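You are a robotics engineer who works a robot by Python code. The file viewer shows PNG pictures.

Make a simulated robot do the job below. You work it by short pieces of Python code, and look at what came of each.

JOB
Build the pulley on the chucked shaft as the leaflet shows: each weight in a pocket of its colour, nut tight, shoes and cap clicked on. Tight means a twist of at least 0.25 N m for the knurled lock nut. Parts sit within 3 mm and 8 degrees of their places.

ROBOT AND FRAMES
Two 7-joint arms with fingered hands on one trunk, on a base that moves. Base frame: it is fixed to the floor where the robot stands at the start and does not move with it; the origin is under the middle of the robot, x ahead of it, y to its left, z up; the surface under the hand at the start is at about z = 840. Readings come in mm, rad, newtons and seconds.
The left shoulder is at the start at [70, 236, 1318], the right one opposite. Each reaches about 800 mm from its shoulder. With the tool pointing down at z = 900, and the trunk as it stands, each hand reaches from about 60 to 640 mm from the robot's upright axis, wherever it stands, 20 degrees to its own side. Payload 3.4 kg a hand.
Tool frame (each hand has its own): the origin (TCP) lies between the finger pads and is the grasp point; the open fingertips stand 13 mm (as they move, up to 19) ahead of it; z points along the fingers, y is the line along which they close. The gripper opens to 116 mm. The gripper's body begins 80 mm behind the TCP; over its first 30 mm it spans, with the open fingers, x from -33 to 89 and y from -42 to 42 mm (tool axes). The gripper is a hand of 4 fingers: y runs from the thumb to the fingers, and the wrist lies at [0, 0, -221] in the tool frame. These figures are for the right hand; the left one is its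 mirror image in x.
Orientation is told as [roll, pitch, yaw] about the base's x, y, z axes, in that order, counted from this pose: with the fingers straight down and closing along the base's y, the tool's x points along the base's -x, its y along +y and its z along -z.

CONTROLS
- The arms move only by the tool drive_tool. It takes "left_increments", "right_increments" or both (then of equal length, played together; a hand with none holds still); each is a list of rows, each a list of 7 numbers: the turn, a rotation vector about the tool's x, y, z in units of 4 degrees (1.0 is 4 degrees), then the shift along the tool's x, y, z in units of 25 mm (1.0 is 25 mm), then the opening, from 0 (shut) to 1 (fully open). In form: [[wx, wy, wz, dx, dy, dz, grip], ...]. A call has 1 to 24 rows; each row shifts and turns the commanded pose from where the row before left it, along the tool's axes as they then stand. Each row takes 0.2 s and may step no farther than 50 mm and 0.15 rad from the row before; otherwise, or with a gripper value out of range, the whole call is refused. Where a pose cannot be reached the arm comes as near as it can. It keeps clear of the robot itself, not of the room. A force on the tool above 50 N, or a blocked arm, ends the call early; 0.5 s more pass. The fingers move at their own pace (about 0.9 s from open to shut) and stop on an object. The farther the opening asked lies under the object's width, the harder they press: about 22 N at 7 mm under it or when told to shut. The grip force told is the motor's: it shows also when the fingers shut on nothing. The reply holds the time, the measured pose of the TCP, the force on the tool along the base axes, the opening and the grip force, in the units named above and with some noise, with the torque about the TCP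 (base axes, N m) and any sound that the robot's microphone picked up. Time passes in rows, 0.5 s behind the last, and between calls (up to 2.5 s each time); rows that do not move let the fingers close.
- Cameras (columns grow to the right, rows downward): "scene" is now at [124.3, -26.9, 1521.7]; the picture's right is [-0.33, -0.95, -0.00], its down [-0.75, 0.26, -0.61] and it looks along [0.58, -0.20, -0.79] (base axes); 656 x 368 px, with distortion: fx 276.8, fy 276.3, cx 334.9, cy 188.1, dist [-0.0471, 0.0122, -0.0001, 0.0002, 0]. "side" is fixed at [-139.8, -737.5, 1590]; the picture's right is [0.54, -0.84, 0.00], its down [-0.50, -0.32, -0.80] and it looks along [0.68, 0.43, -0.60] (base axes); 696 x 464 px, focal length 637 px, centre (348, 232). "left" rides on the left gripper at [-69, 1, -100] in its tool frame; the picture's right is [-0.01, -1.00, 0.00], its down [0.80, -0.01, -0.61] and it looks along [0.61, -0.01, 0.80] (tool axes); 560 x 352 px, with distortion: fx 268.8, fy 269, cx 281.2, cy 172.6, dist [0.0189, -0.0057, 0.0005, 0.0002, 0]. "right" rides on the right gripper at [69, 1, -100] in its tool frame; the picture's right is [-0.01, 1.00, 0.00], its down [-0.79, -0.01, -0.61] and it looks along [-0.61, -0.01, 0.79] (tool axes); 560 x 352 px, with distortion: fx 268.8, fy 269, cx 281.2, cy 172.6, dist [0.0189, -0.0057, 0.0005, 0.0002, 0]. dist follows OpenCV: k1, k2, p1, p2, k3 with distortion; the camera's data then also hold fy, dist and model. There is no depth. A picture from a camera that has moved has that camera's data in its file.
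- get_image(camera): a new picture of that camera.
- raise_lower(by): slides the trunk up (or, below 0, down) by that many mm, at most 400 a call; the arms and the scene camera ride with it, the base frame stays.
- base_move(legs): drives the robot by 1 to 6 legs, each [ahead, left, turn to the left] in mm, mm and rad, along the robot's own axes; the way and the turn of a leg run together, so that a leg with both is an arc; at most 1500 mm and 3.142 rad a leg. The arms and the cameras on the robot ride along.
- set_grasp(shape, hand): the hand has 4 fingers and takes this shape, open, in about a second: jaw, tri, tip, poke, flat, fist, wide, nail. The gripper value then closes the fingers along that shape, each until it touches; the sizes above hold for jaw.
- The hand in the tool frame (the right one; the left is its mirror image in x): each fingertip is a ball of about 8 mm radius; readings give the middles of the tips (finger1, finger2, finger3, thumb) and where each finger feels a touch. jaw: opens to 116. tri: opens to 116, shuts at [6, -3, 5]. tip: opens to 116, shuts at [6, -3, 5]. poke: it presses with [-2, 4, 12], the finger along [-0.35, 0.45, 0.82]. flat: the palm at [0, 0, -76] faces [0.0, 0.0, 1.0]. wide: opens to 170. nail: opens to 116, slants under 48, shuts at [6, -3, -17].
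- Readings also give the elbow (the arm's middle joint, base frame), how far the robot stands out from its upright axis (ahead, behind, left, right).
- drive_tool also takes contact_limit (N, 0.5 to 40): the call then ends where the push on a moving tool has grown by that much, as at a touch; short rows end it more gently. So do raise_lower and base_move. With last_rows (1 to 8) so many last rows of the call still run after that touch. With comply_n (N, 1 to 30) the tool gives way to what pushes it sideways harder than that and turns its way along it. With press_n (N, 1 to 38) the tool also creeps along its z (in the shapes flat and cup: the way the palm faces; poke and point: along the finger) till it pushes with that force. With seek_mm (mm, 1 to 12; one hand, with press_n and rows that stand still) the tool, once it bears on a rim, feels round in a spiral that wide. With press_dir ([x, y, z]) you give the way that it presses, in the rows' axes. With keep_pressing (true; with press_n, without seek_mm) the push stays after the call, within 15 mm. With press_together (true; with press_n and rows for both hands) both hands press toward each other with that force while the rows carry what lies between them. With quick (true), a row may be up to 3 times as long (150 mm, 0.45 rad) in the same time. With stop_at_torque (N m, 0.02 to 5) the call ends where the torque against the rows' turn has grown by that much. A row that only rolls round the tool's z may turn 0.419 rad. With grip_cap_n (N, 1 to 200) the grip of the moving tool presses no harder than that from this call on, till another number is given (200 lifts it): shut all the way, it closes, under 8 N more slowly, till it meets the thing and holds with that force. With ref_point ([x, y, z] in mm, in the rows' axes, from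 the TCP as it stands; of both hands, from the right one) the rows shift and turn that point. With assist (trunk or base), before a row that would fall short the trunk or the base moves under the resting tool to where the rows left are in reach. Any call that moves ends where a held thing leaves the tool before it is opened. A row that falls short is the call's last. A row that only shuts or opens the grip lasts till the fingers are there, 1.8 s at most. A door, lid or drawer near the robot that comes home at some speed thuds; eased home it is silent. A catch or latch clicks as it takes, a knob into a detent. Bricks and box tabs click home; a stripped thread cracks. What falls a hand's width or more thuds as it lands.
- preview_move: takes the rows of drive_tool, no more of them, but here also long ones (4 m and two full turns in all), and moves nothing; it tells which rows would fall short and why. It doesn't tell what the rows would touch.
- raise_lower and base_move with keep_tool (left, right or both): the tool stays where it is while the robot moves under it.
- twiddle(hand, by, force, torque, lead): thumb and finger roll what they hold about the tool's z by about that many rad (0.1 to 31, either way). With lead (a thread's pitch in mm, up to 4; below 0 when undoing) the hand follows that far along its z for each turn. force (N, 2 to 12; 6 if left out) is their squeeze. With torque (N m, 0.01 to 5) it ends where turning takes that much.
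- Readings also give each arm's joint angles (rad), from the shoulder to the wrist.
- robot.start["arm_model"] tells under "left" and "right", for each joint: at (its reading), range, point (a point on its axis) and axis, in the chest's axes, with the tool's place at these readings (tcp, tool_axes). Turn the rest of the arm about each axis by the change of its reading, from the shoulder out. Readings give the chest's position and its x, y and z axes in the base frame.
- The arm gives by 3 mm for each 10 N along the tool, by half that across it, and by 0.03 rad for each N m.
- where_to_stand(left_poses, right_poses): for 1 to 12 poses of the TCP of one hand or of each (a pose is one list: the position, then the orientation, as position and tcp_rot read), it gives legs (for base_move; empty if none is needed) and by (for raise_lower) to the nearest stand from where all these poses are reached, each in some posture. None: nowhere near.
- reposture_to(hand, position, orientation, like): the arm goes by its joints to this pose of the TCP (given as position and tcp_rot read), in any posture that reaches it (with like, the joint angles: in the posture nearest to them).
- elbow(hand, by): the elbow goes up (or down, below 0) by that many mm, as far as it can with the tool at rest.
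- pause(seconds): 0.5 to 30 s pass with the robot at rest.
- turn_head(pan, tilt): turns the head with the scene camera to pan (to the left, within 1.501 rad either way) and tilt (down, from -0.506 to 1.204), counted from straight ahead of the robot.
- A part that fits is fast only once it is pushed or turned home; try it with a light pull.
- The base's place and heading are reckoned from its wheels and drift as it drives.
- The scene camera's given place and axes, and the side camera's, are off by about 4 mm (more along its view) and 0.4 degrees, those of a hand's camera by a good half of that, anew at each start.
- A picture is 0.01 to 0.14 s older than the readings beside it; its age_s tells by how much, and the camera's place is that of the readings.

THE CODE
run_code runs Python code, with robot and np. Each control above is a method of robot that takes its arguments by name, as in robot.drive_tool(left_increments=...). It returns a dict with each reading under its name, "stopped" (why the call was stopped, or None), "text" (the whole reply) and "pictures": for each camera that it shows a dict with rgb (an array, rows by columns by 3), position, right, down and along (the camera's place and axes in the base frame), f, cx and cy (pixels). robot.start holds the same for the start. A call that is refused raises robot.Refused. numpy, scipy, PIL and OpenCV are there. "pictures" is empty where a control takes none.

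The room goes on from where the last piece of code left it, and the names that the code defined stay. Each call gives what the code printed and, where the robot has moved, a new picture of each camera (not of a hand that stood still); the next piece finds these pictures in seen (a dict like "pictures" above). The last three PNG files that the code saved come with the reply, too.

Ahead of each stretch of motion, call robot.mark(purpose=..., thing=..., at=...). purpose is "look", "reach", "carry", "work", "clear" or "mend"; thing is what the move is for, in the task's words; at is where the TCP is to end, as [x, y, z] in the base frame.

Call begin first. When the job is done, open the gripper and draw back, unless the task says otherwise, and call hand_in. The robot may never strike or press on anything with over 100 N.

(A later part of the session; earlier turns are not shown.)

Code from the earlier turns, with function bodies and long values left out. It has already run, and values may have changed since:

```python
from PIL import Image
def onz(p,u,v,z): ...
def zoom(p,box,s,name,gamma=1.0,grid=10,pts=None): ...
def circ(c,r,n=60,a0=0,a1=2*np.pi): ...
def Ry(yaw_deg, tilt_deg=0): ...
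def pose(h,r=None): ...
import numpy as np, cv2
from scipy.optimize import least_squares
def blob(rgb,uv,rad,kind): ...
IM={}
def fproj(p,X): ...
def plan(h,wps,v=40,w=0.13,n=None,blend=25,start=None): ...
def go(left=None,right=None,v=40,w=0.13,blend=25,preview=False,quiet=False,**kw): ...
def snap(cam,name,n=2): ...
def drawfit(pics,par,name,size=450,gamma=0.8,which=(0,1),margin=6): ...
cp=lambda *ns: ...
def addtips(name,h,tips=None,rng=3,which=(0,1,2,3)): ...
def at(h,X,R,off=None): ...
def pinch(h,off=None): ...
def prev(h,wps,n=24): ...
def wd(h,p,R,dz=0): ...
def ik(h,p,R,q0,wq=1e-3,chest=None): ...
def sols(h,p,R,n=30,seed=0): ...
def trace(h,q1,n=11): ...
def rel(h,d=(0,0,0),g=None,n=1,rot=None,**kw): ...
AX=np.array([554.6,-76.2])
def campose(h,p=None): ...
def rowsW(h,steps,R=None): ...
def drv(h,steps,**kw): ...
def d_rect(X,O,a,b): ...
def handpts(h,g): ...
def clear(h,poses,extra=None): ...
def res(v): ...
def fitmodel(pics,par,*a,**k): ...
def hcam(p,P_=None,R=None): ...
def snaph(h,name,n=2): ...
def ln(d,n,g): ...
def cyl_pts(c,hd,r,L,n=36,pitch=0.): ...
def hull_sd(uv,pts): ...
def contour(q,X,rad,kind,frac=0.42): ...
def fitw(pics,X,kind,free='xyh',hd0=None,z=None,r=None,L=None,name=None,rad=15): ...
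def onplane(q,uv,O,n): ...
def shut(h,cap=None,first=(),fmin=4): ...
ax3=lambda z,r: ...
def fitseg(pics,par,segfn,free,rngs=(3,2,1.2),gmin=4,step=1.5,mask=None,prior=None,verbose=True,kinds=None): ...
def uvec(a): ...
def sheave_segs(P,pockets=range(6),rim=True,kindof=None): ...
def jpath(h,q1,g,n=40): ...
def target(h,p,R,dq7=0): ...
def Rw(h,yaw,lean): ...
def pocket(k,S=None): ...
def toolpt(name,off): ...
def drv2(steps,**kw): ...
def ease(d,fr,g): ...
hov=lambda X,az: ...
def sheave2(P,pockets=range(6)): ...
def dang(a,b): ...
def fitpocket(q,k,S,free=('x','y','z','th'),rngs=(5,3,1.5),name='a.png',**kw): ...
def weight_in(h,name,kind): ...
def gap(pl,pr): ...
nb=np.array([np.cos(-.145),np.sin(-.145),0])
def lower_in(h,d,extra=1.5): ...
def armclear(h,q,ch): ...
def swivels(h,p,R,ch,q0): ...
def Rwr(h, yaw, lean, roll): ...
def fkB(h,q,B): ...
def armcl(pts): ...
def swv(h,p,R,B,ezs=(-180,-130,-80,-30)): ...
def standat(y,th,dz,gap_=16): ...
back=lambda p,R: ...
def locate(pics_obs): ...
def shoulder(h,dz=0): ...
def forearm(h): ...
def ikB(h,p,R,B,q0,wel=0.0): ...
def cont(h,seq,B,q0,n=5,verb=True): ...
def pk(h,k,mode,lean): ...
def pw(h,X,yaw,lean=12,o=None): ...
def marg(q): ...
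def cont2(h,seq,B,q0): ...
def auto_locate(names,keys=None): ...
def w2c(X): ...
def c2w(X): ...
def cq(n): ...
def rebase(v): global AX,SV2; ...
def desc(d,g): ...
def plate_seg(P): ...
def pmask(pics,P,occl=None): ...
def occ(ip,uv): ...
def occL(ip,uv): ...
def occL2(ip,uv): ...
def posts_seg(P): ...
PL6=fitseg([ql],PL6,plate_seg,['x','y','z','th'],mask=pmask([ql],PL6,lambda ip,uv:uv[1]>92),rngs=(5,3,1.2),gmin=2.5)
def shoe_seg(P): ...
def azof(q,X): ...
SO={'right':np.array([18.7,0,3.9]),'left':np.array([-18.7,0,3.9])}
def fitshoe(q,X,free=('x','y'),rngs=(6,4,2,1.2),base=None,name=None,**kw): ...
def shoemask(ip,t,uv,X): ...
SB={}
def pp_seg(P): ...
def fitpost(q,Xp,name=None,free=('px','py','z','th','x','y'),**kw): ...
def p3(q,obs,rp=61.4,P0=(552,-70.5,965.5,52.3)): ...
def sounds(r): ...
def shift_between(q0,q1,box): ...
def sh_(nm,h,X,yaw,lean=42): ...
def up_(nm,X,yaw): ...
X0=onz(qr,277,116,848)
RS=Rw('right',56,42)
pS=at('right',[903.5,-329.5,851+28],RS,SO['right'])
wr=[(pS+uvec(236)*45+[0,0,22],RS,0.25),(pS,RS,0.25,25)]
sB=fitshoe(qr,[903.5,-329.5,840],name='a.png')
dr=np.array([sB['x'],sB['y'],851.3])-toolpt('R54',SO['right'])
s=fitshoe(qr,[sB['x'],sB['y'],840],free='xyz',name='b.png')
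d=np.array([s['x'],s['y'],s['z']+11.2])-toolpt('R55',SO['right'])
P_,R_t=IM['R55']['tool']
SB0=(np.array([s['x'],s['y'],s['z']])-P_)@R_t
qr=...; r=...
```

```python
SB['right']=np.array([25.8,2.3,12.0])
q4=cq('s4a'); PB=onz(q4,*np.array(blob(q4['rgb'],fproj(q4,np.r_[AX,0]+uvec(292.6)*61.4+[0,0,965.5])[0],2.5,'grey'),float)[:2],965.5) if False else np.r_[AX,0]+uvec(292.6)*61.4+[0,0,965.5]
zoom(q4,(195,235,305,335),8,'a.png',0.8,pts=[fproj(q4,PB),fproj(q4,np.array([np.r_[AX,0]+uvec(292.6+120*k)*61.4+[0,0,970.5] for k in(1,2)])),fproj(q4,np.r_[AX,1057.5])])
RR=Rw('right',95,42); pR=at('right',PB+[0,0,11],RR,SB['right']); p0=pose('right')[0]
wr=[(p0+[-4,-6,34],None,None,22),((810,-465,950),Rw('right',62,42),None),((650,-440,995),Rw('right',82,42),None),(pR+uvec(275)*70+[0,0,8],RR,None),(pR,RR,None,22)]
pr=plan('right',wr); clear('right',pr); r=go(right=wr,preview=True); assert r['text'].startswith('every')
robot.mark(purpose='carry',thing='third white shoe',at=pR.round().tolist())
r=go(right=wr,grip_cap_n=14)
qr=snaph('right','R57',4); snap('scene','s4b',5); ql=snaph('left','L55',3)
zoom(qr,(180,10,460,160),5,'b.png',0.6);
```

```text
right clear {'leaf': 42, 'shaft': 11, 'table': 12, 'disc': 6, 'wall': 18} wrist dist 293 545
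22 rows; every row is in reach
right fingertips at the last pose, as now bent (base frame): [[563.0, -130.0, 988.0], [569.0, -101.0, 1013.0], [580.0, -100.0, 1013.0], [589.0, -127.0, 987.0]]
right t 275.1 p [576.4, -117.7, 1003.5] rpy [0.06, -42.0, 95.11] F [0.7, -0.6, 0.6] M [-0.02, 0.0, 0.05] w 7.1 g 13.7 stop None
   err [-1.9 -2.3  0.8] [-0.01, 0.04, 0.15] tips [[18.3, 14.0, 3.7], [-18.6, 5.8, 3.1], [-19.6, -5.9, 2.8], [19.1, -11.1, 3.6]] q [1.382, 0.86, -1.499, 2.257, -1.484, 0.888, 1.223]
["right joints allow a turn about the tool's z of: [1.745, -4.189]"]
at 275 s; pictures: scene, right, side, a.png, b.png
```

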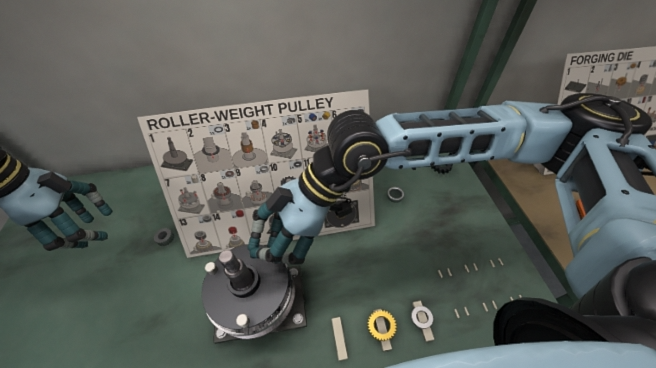

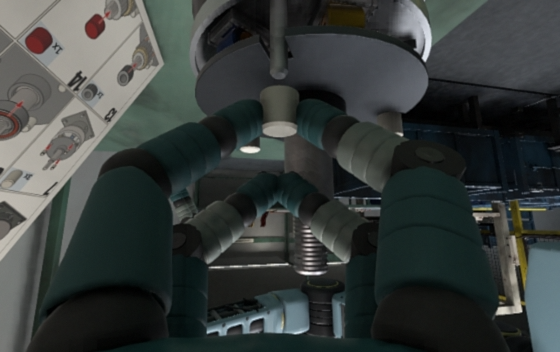

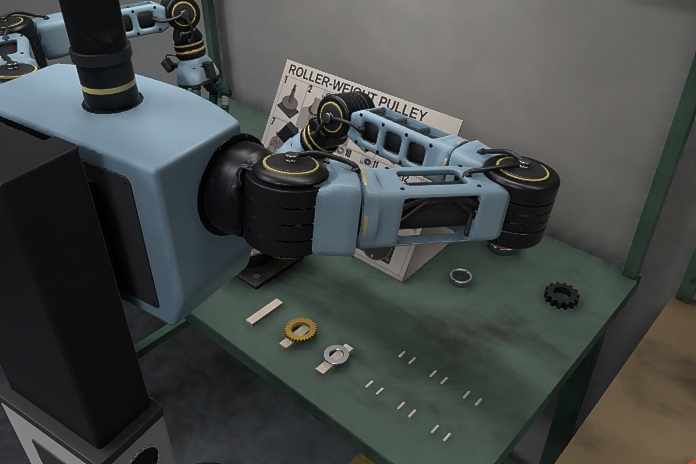

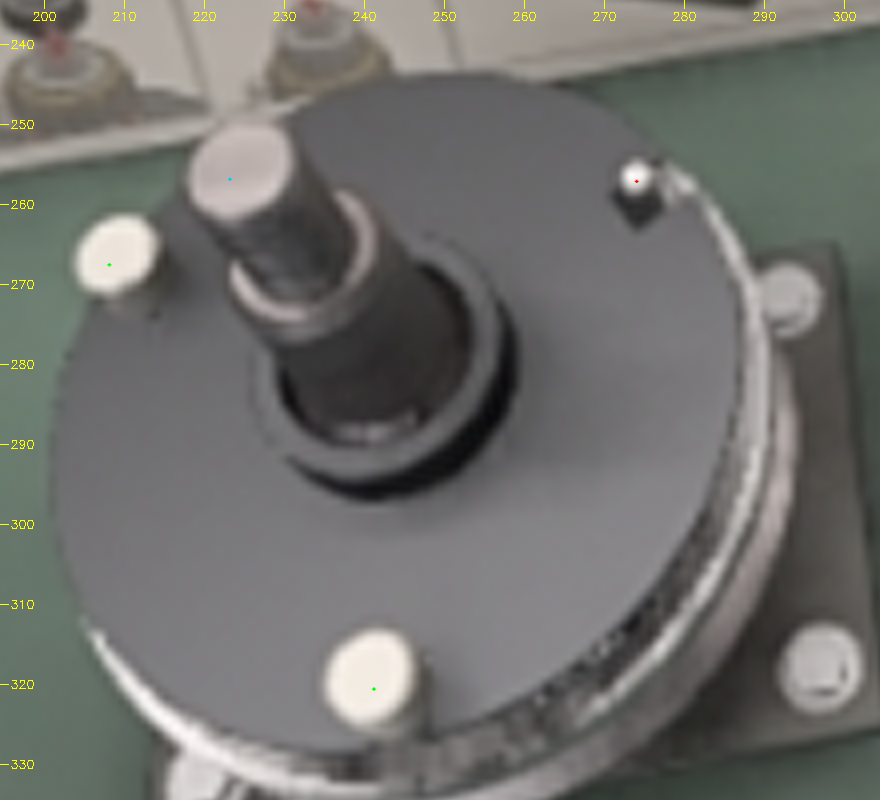

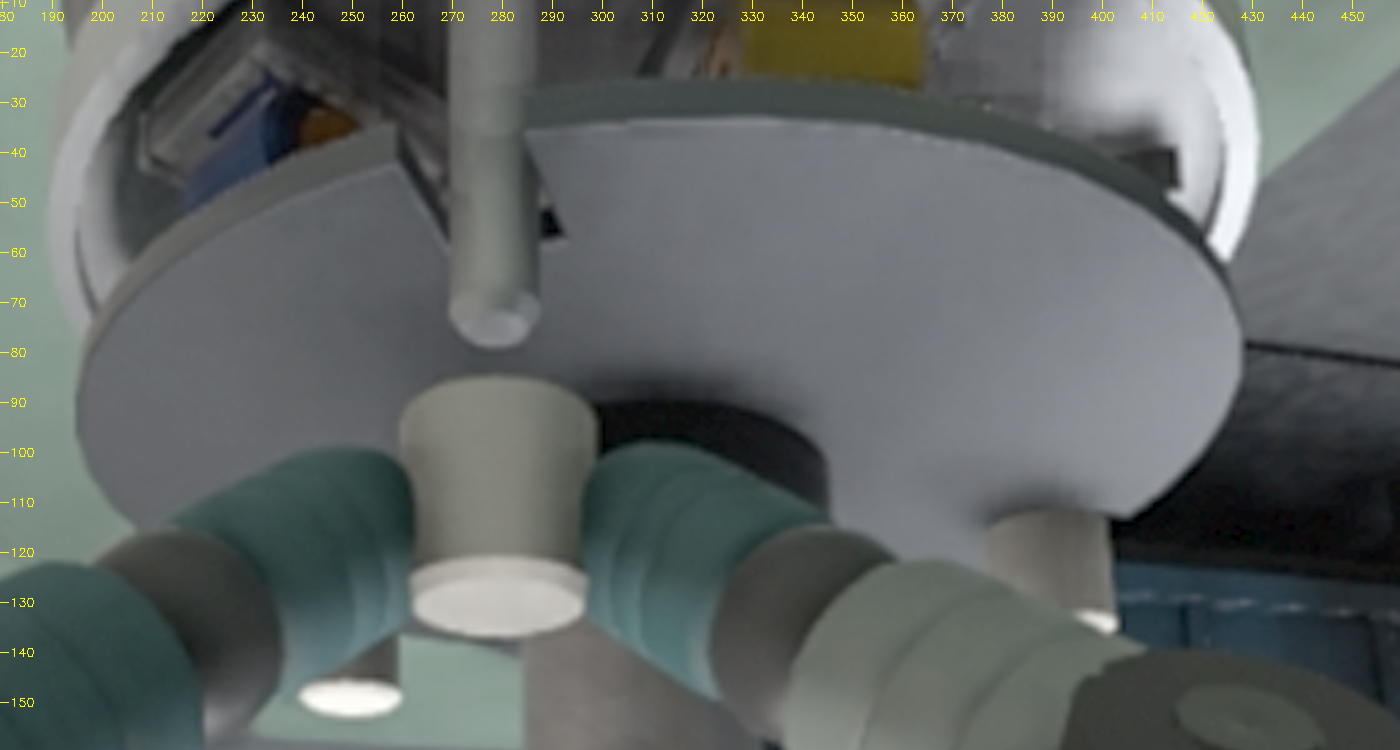

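```python
def X3(v): return np.array([np.array(v[:3])+uvec(v[3]+120*k)*61.4+[0,0,dz] for k,dz in((2,0),(0,5.0),(1,-5.5))])
obs=np.array([(278.6,74.8),(249.5,149.6),(389.4,119)])
W=np.array([[1,1],[1,0.4],[1,0.01]])
s=least_squares(lambda v:((fproj(qr,X3(v))-obs)*W).ravel(),(553,-70,965.5,52.5)); print(np.round(s.x,2),np.round(s.fun,2))
d=X3(s.x)[0]-toolpt('R57',SB['right']); print(d,'out',d@uvec(275),'side',d@uvec(5))
for dz0,z in((0,965.5),):
    X=onz(qr,278.6,74.8,z); print(X,X-toolpt('R57',SB['right']))
P=dict(PL6,x=553,y=-70.5,z=954.6,th=52.6,h=16.5)
def m(ip,t,uv,X):
    if t[2] not in('rim','hb','slot'): return True
    if t[2]=='rim' and min(abs(dang(t[1],120*k)) for k in range(3))<7: return True
    if t[2]=='hb' and abs(dang(t[1],275))>60: return True
    if t[2]=='slot' and t[1]!=2: return True
    return (uv[1]>96 and 215<uv[0]<405) or uv[1]>112 or abs(uv[0]-278.5)<11 or (uv[1]>80 and 255<uv[0]<302)
P=fitseg([qr],P,plate_seg,['x','y','z','th'],mask=m,rngs=(2.5,1.5,1),gmin=2); zoom(qr,(180,10,460,160),5,'a.png',0.6,pts=P['_draw'][0])
Xp=np.array([P['x'],P['y'],0])+uvec(P['th']+240)*61.4; print(Xp)
q4=cq('s4b'); zoom(q4,(255,230,300,275),20,'b.png',0.6,pts=[fproj(q4,circ(toolpt('R57',SB['right']),8,24)),fproj(q4,circ(X3(s.x)[0],3,12))]);
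```

```text
[553.2 -69.2 966.4  51.6] [ 0.  -0.   0.   0.2 -0.   0. ]
[  0.5   2.6 -10.5] out -2.5959410922823207 side 0.684907553836341
[ 575.7 -124.6  965.5] [  0.3   4.3 -11.4]
{'x': 553.01, 'y': -68.24, 'z': 951.15, 'r': 70.66, 'th': 53.89, 'rs': 54.92, 'w': 10.04, 'ro': 24.67, 'ri': 19.67, 'h': 16.5, 'tx': 0.0, 'ty': 0.0} n 51 mad 0.45
[ 577.9 -124.4    0. ]
at 275 s; pictures: a.png, b.png
```

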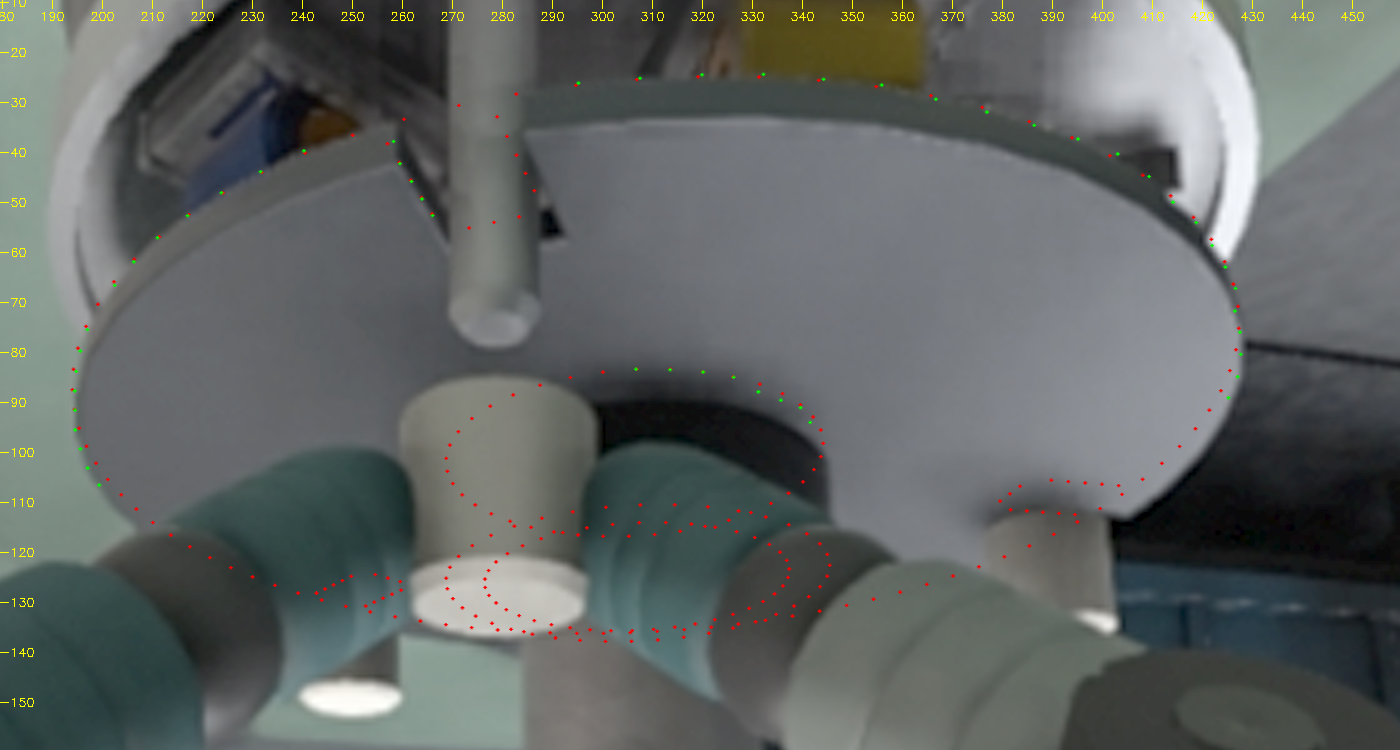

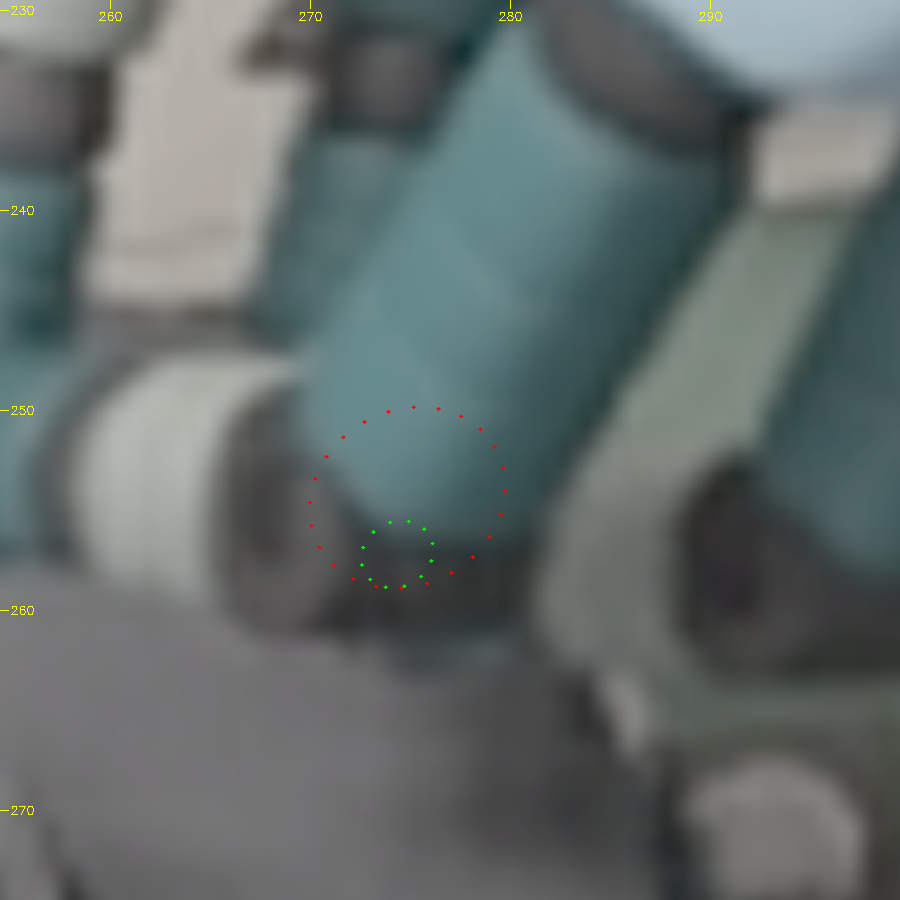

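```python
d=uvec(95)*3.4+uvec(5)*0.25
p0=pose('right')[0]; robot.mark(purpose='work',thing='third white shoe',at=(p0+d+[0,0,-22]).round().tolist())
r=drv('right',[(d*0.6+[0,0,-3],0),(d*0.4+[0,0,-4],0)]+ln((0,0,-16.5),9,0),contact_limit=5); sounds(r); print(pose('right')[0]-p0)
qr=snaph('right','R58',2); zoom(qr,(200,40,360,160),6,'a.png',0.6);
```

```text
right t 277.7 p [575.2, -113.2, 981.6] rpy [0.0, -42.17, 95.23] F [-1.0, -1.5, 4.5] M [-0.03, 0.0, -0.02] w 6.9 g 13.9 stop None
   tips [[18.9, 13.1, 3.1], [-18.6, 5.8, 3.1], [-19.6, -5.9, 2.8], [18.7, -12.1, 4.8]] [] [[18.9, 8.0, 4.6], None, None, [18.5, -7.0, 4.5]]
[] {}
[ -1.2   4.5 -21.9]
at 278 s; pictures: scene, right, side, a.png
```

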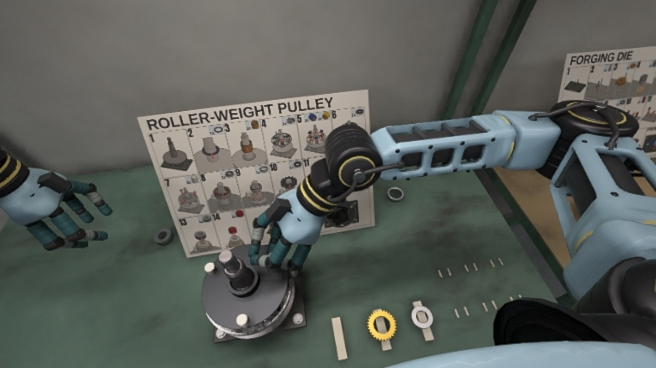

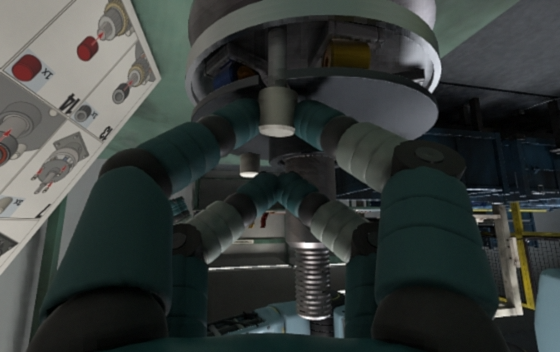

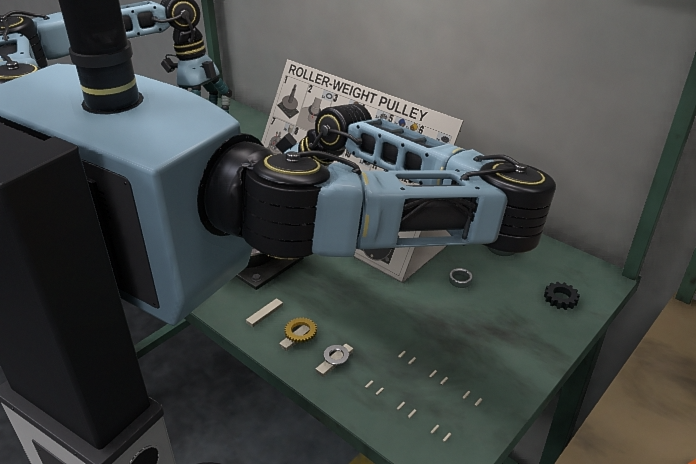

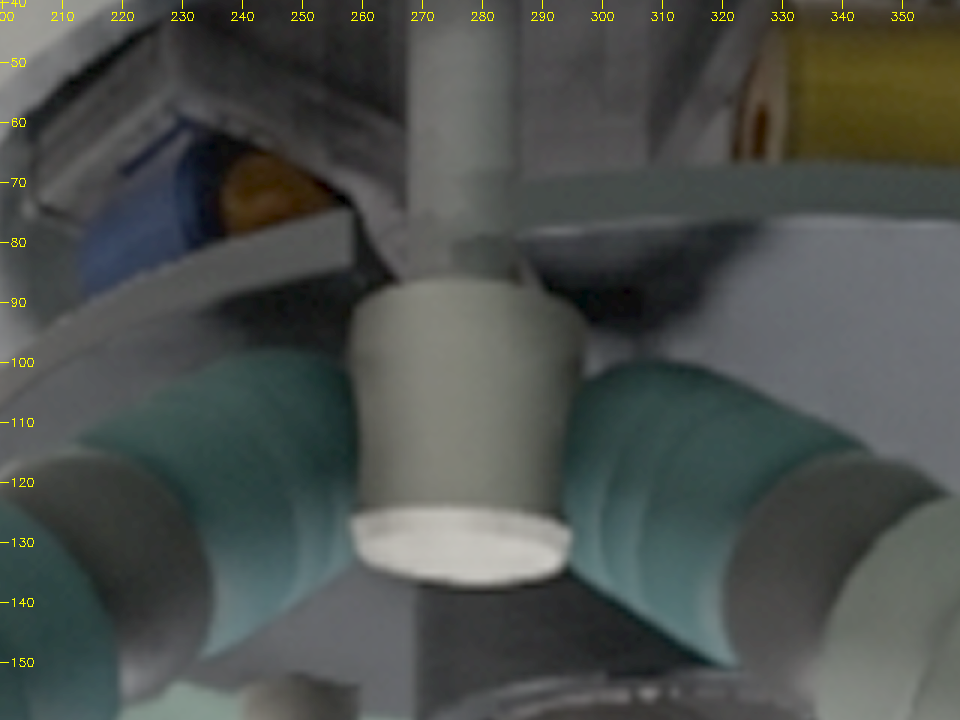

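```python
p0=pose('right')[0]
r=drv('right',[(uvec(275)*1.0+uvec(185)*0.4+[0,0,-0.5],0)]+ln((0,0,-2.1),3,0),contact_limit=5); sounds(r); print(pose('right')[0]-p0)
qr=snaph('right','R59',2); zoom(qr,(200,40,360,160),6,'a.png',0.6);
```

```text
right t 278.7 p [576.5, -113.8, 980.2] rpy [-0.34, -42.11, 95.34] F [-0.8, -1.1, 8.6] M [-0.07, -0.05, -0.03] w 7.1 g 14.3 stop None
   tips [[18.8, 14.5, 2.8], [-18.6, 5.8, 3.1], [-19.6, -5.9, 2.8], [18.5, -12.7, 4.4]] ['heard: snap'] [[19.1, 9.0, 4.1], None, None, [19.4, -8.4, 6.3]]
['heard: snap'] {}
[ 1.3 -0.6 -1.4]
at 279 s; pictures: scene, side, a.png
```

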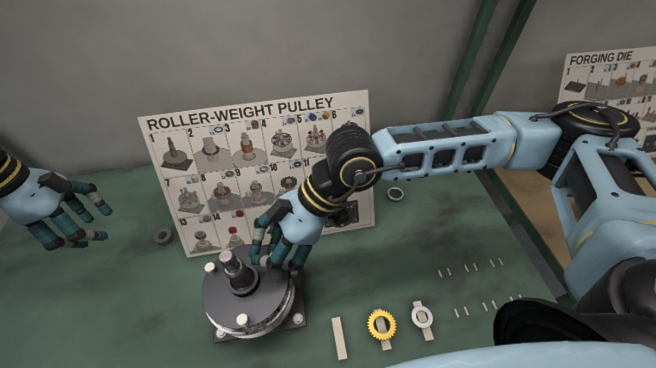

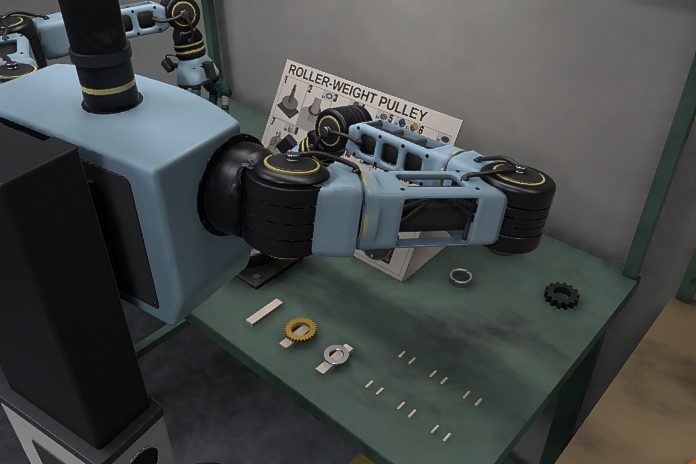

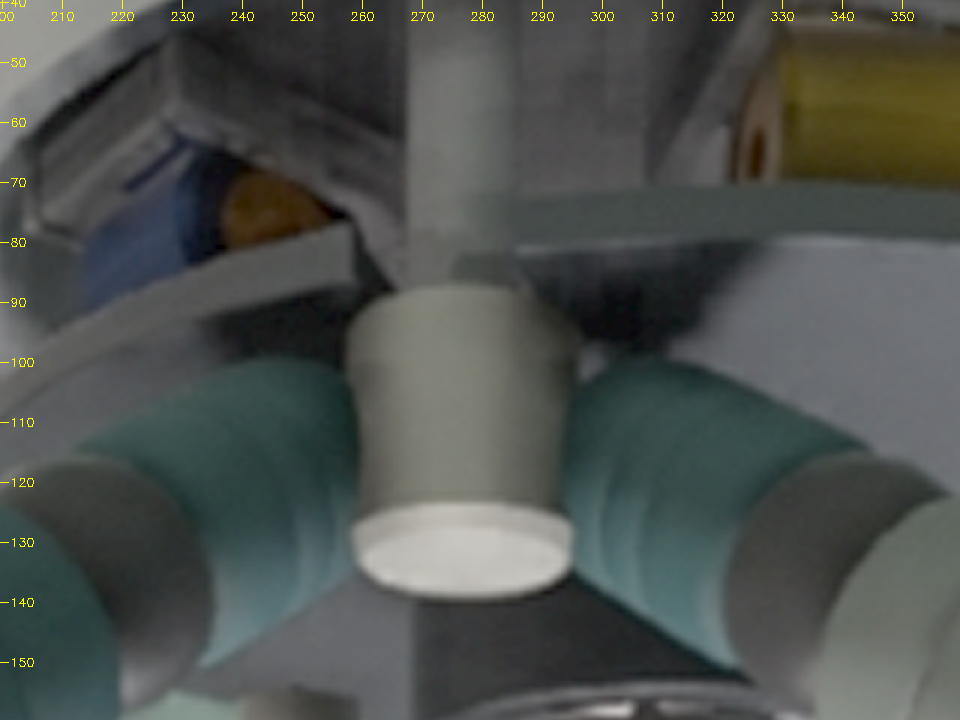

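```python
p0=pose('right')[0]; robot.mark(purpose='work',thing='third white shoe',at=(p0+[0,0,6]).round().tolist())
r=drv('right',ln((0,0,6.3),4,0)); sounds(r); print(pose('right')[0]-p0)
qr=snaph('right','R60',2)
q1=hcam(IM['R53']); q2=cq('s4a'); q3=cq('d_far'); q5=cq('r_far')
BE=w2c((832,-471,857)); SP=w2c((702.5,-443.2,852)); SK=w2c((748,-610,853))
def crop(q,X,R_,size=380,g=0.7,pts=None):
    uv=fproj(q,X)[0]; hw=int(R_*q['f']/np.linalg.norm(X-q['position'])*1.3)+2; x0,y0=int(uv[0]-hw),int(uv[1]-hw)
    return cv2.resize(zoom(q,(x0,y0,x0+2*hw,y0+2*hw),size/(2*hw),None,g,grid=10 if hw<40 else 20,pts=pts),(size,size))
Image.fromarray(np.vstack([np.hstack([crop(q,BE,30) for q in(q1,q2,q3,q5)]),np.hstack([crop(q,SP,22) for q in(hcam(IM['R43']),q2,q3,q5)]),np.hstack([crop(q,SK,32) for q in(hcam(IM['R43']),q2,q3,hcam(IM['R45']))])])).save('a.png')
```

```text
right t 279.8 p [576.9, -113.5, 982.8] rpy [0.0, -42.17, 95.17] F [-0.2, -0.9, -1.7] M [-0.02, 0.0, 0.03] w 6.7 g 14.1 stop None
   tips [[19.6, 13.7, 3.6], [-18.6, 5.8, 3.1], [-19.6, -5.9, 2.8], [18.5, -12.7, 4.4]] [] [[19.2, 8.5, 3.7], None, None, [18.2, -6.7, 4.3]]
[] {}
[0.4 0.3 2.6]
at 280 s; pictures: scene, side, a.png
```

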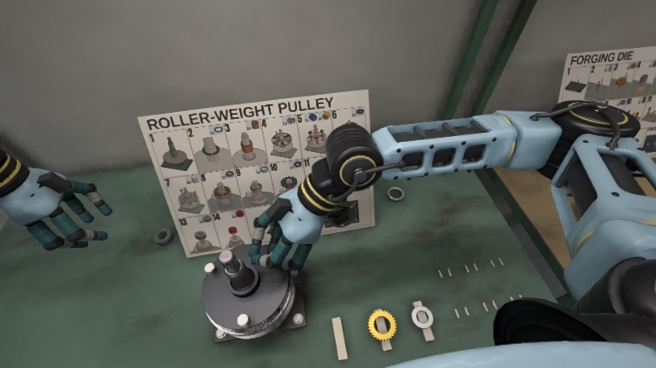

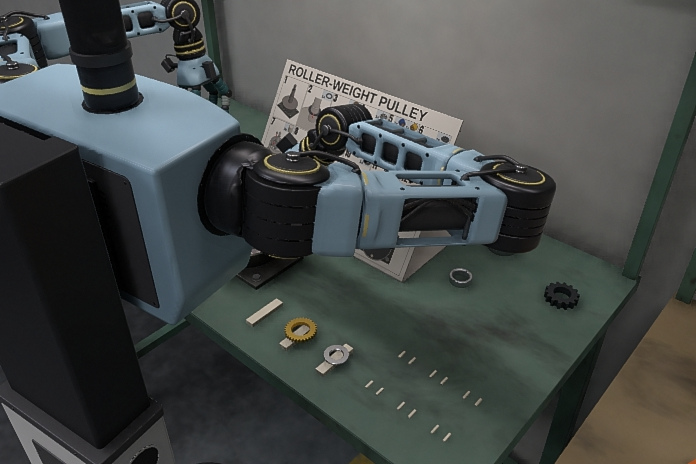

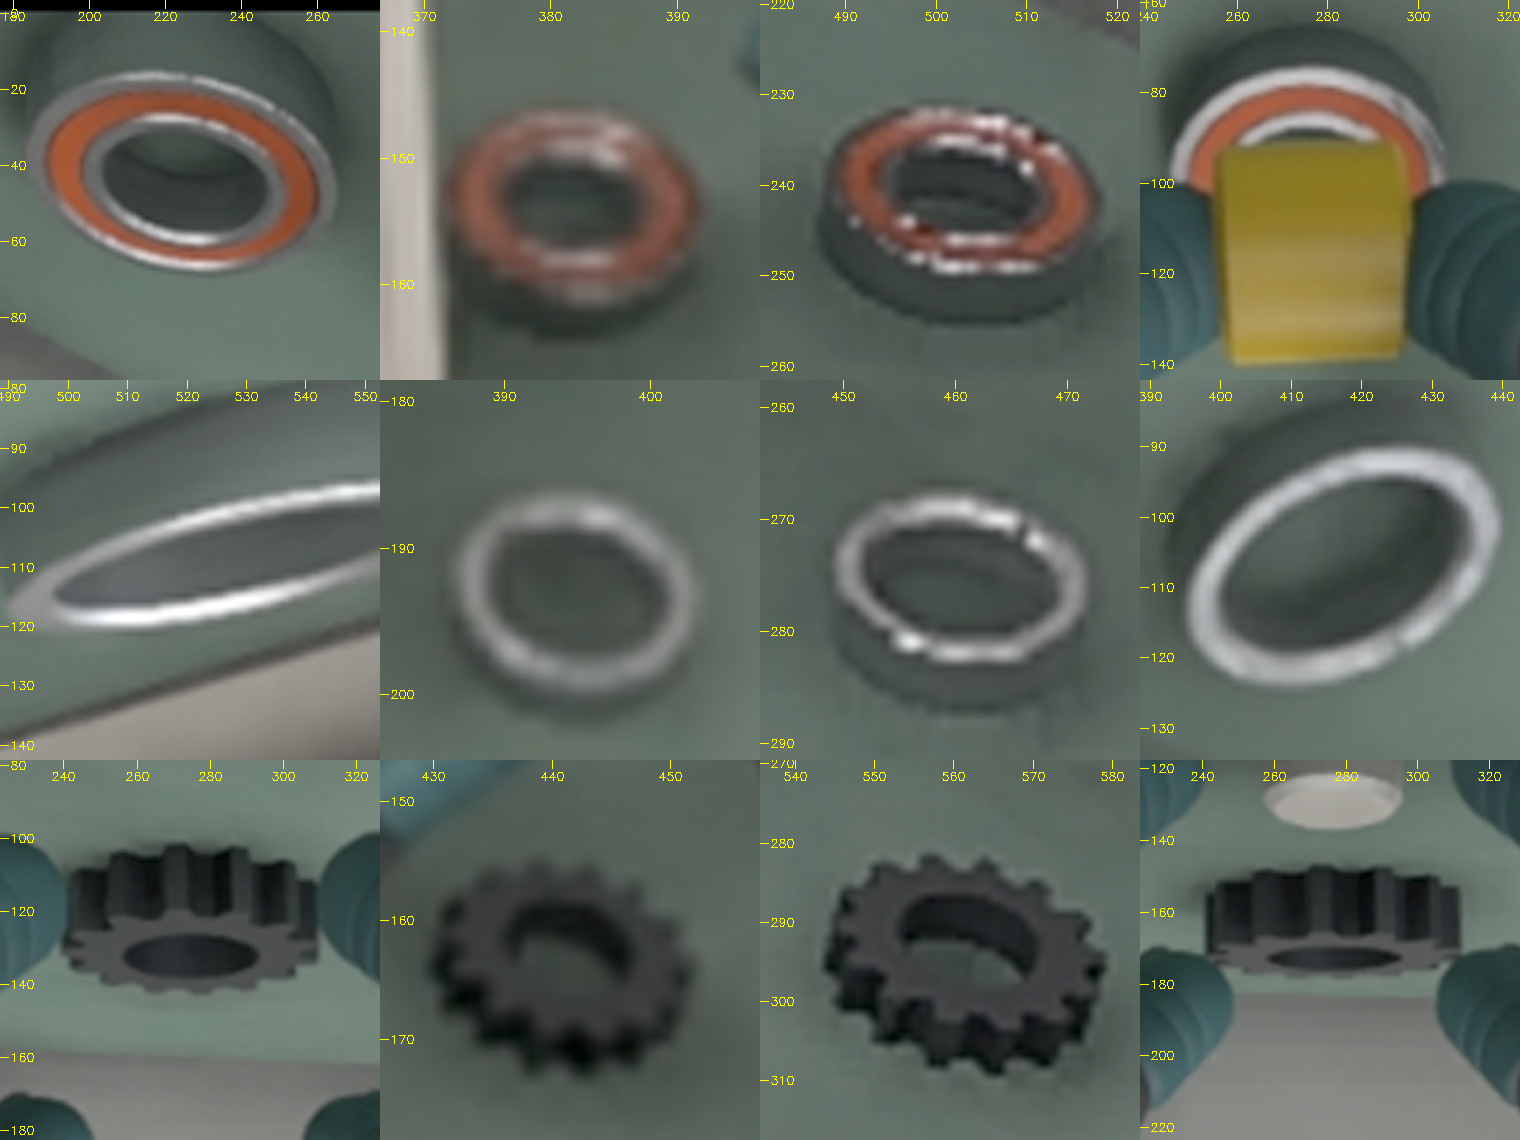

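```python
pics=[q1,q2,q3]
be=fitmodel(pics,dict(x=BE[0],y=BE[1],z=856,ra=25.5,rb=20,ro=29,ri=16),[('z','ra','all'),('z','rb','all'),('z','ro','all',[0]),('z','ri','all',[0]),(840,'ro','near',[2])],['x','y','z','ra','rb','ro','ri'],rngs=(2,1.5,1))
drawfit(pics,be,'a.png',450,0.7)
pics=[q5,q2,q3,hcam(IM['R43'])]
sp=fitmodel(pics,dict(x=SP[0],y=SP[1],z=851,ro=19.5,ri=16),[('z','ro','all'),('z','ri','all'),(840,'ro','near',[0,2])],['x','y','z','ro','ri'],rngs=(2,1.5,1))
drawfit(pics,sp,'b.png',380,0.7)
pics=[hcam(IM['R43']),q2,q3,hcam(IM['R45'])]
sk=fitmodel(pics,dict(x=SK[0],y=SK[1],z=854,ri=16,ro=30),[('z','ri','all')],['x','y','z','ri'],rngs=(3,2,1.5,1),gmin=1.5)
for d,q in zip(sk['_draw'],pics): d[0]=fproj(q,circ([sk['x'],sk['y'],sk['z']],30,60))
drawfit(pics,sk,'c.png',380,0.6)
```

```text
{'x': 838.78, 'y': -460.41, 'z': 852.36, 'ra': 25.02, 'rb': 19.09, 'ro': 28.53, 'ri': 15.55} n 405 mad 0.39
{'x': 704.31, 'y': -435.82, 'z': 851.56, 'ro': 20.03, 'ri': 15.58} n 407 mad 0.31
{'x': 747.29, 'y': -602.95, 'z': 855.0, 'ri': 14.88, 'ro': 30.0} n 180 mad 0.38
at 280 s; pictures: a.png, b.png, c.png
```

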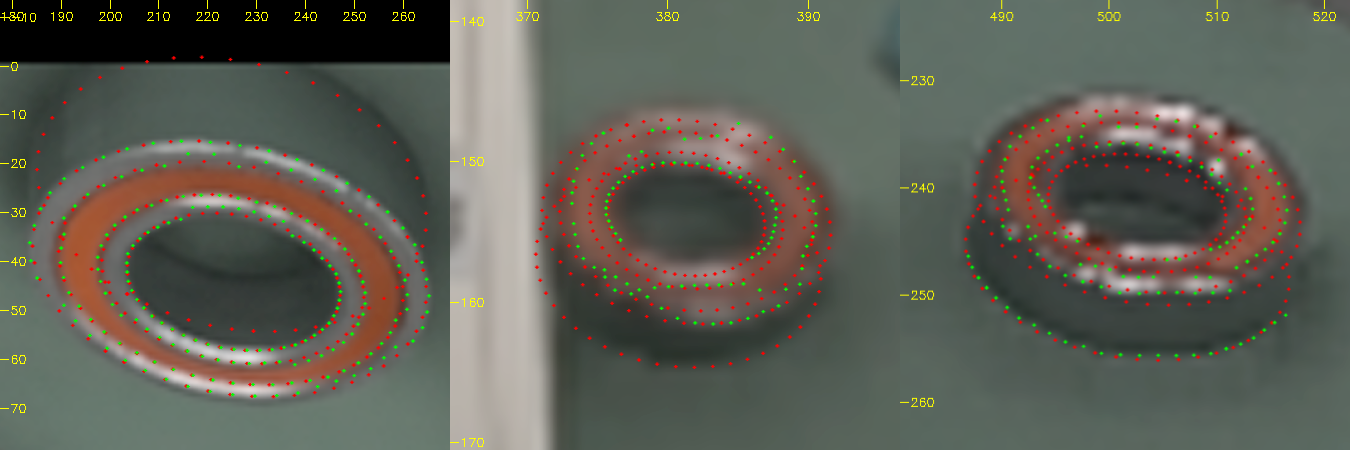

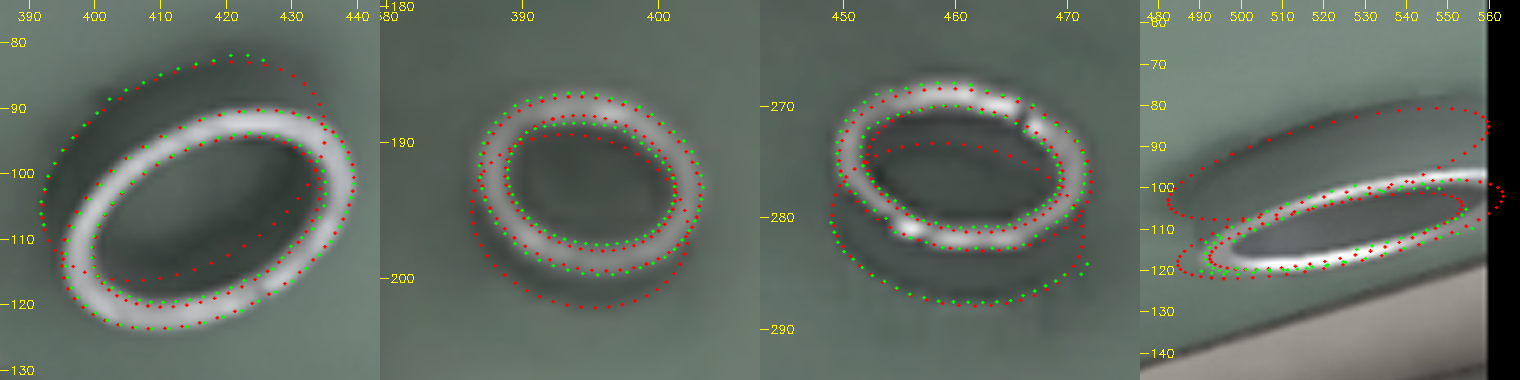

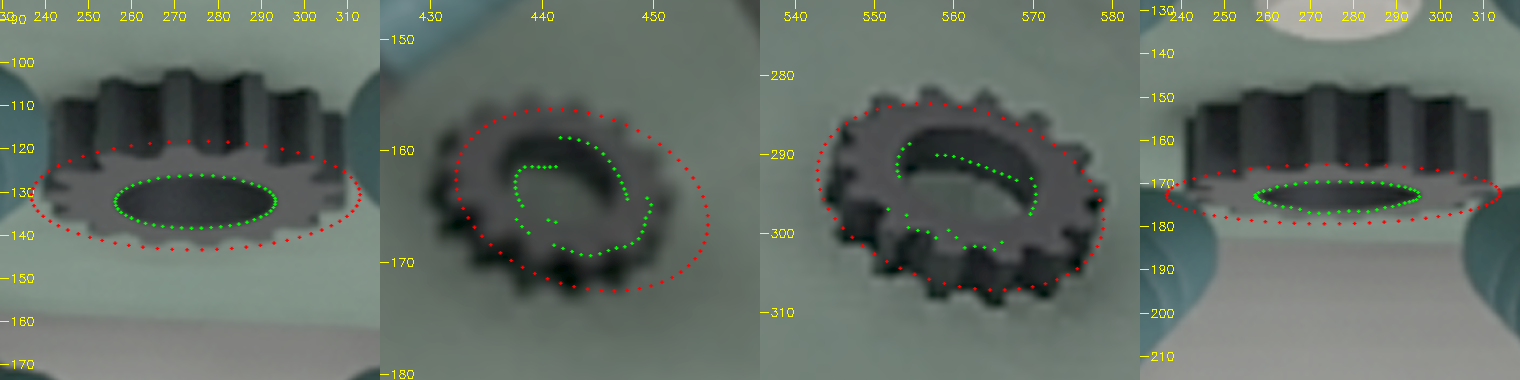

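```python
zr=pose('right')[1][:,2]; p0=pose('right')[0]
robot.mark(purpose='clear',thing='third white shoe',at=(p0-zr*20).round().tolist())
r=drv('right',[((0,0,-0.7),0),((0,0,0),0.25)]+ease(-zr*20+[0,0,6],[1,2],0.25)); snaph('right','R61',2)
p0=pose('right')[0]
wr=[(p0+uvec(275)*45+[0,0,4],None,0.25),((640,-440,1000),Rw('right',100,18),0.5),((800,-475,945),Ry(100),0.56),((836,-463,895),Ry(100),0.56,25)]
clear('right',plan('right',wr)); r=go(right=wr,preview=True); assert r['text'].startswith('every')
robot.mark(purpose='reach',thing='bearing',at=[836,-463,855])
r=go(right=wr); forearm('right')
qr=snaph('right','R62',3); snap('scene','s4c',3)
be=fitmodel([qr],dict(x=836,y=-463,z=855,ra=24.5,rb=19,ro=28,ri=15.6),[('z','ra','all'),('z','rb','all'),('z','ro','all'),('z','ri','all'),(840,'ro',[(-50,50)])],['x','y'],rngs=(7,4,2))
be=fitmodel([qr],be,[('z','ra','all'),('z','rb','all'),('z','ro','all'),('z','ri','all'),(840,'ro',[(-50,50)])],['x','y','z','ra','rb','ro','ri'],rngs=(2,1.2))
drawfit([qr],be,'a.png',700,0.7)
```

```text
right t 282.6 p [576.5, -128.8, 1002.8] rpy [0.0, -42.06, 95.17] F [-0.4, -0.3, 0.0] M [-0.03, -0.03, 0.02] w 29.1 g 0.1 stop None
   tips [[19.2, 23.0, 4.3], [-19.3, 22.8, 3.8], [-18.5, -22.6, 4.7], [17.6, -22.8, 5.3]] [] None
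right clear {'leaf': 47, 'shaft': 42, 'table': 42, 'disc': 15, 'wall': 38} wrist dist 293 543
16 rows; every row is in reach
right fingertips at the last pose, as now bent (base frame): [[817.0, -485.0, 891.0], [811.0, -447.0, 892.0], [855.0, -439.0, 891.0], [863.0, -476.0, 891.0]]
right t 286.4 p [835.3, -463.1, 896.7] rpy [0.0, 0.0, 99.87] F [0.9, 0.4, -0.1] M [0.0, -0.02, 0.04] w 64.9 g 0.0 stop None
   err [-0.7 -0.1  1.7] [0.0, 0.0, -0.13] tips [[18.8, 38.8, 5.1], [-18.8, 39.9, 4.9], [-18.7, -39.7, 5.1], [17.9, -40.3, 5.4]] q [1.388, 0.674, -1.517, 0.955, -1.655, 1.436, 0.11]
["right joints allow a turn about the tool's z of: [2.793, -2.967]"]
right wrist [ 835.3 -463.1 1118.1] n 893 elbow [ 535.2 -518.6 1163.2] clear 56
{'x': 837.0, 'y': -462.74, 'z': 855.0, 'ra': 24.5, 'rb': 19.0, 'ro': 28.0, 'ri': 15.6} n 199 mad 1.11
{'x': 837.38, 'y': -463.01, 'z': 856.91, 'ra': 25.26, 'rb': 18.85, 'ro': 28.32, 'ri': 16.24} n 199 mad 0.07
at 286 s; pictures: scene, right, side, a.png
```

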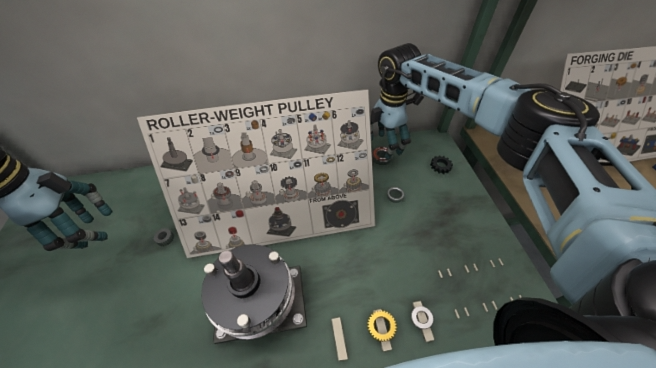

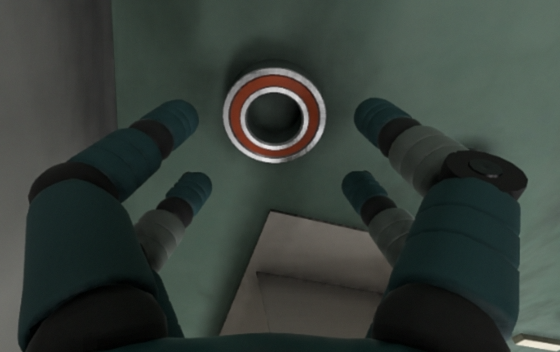

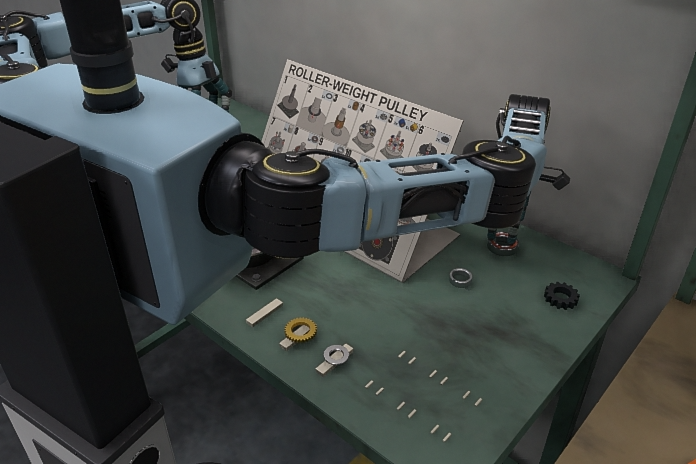

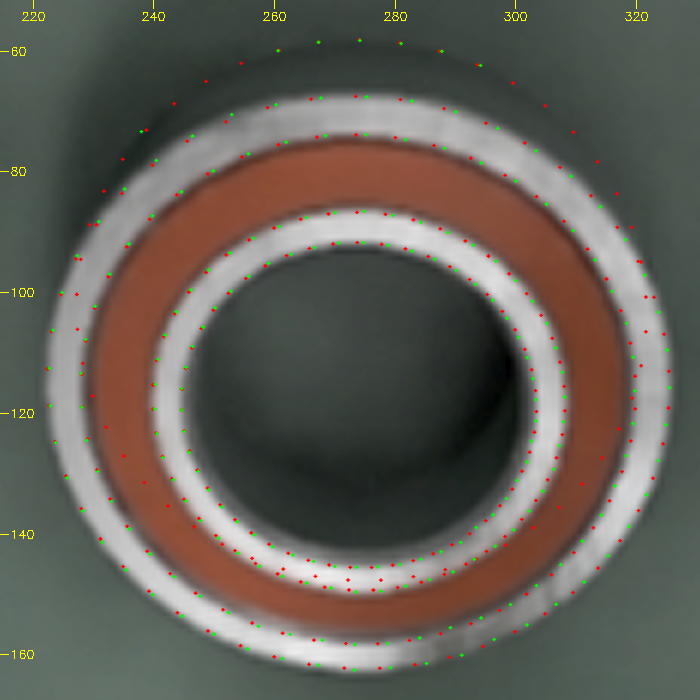

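```python
d=np.array([be['x'],be['y'],855.8])-toolpt('R62',(0,0,0)); print(d)
r=drv('right',desc(d,0.56)+[((0,0,0),0.45)],grip_cap_n=22); r=shut('right',cap=22,fmin=12)
qr=snaph('right','R63',2)
BC=[('z','ra','all'),('z','rb','all'),('z','ri','all')]
b2_=fitmodel([qr],be,BC,['x','y','z'],rngs=(5,3,1.2)); P_,R_t=IM['R63']['tool']; OFF=(np.array([b2_['x'],b2_['y'],b2_['z']])-P_)@R_t; print('top centre in tool',OFF)
drawfit([qr],b2_,'a.png',500,0.7)
```

```text
[  1.5  -0.4 -39.8]
right t 289.4 p [839.5, -461.4, 855.5] rpy [0.0, 0.0, 99.87] F [-0.4, -0.7, -0.9] M [-0.03, 0.0, -0.02] w 51.9 g 0.1 stop None
   tips [[18.1, 34.6, 5.4], [-18.4, 34.8, 3.7], [-19.0, -34.0, 4.6], [18.0, -34.6, 4.5]] [] None
right t 290.7 p [839.4, -461.2, 855.2] rpy [0.0, 0.0, 99.87] F [0.4, 0.1, 0.2] M [0.02, 0.04, -0.01] w 40.2 g 22.6 stop None
   tips [[19.1, 27.6, 4.3], [-18.6, 26.3, 4.1], [-18.6, -26.4, 4.4], [19.0, -25.4, 4.9]] [] [[16.0, 22.7, 3.7], [-15.9, 22.4, 3.9], [-16.0, -23.4, 4.3], [15.6, -22.3, 4.0]]
{'x': 837.89, 'y': -465.19, 'z': 859.62, 'ra': 25.26, 'rb': 18.85, 'ro': 28.32, 'ri': 16.24} n 126 mad 0.74
top centre in tool [ 3.2  2.5 -4.9]
at 291 s; pictures: scene, right, side, a.png
```

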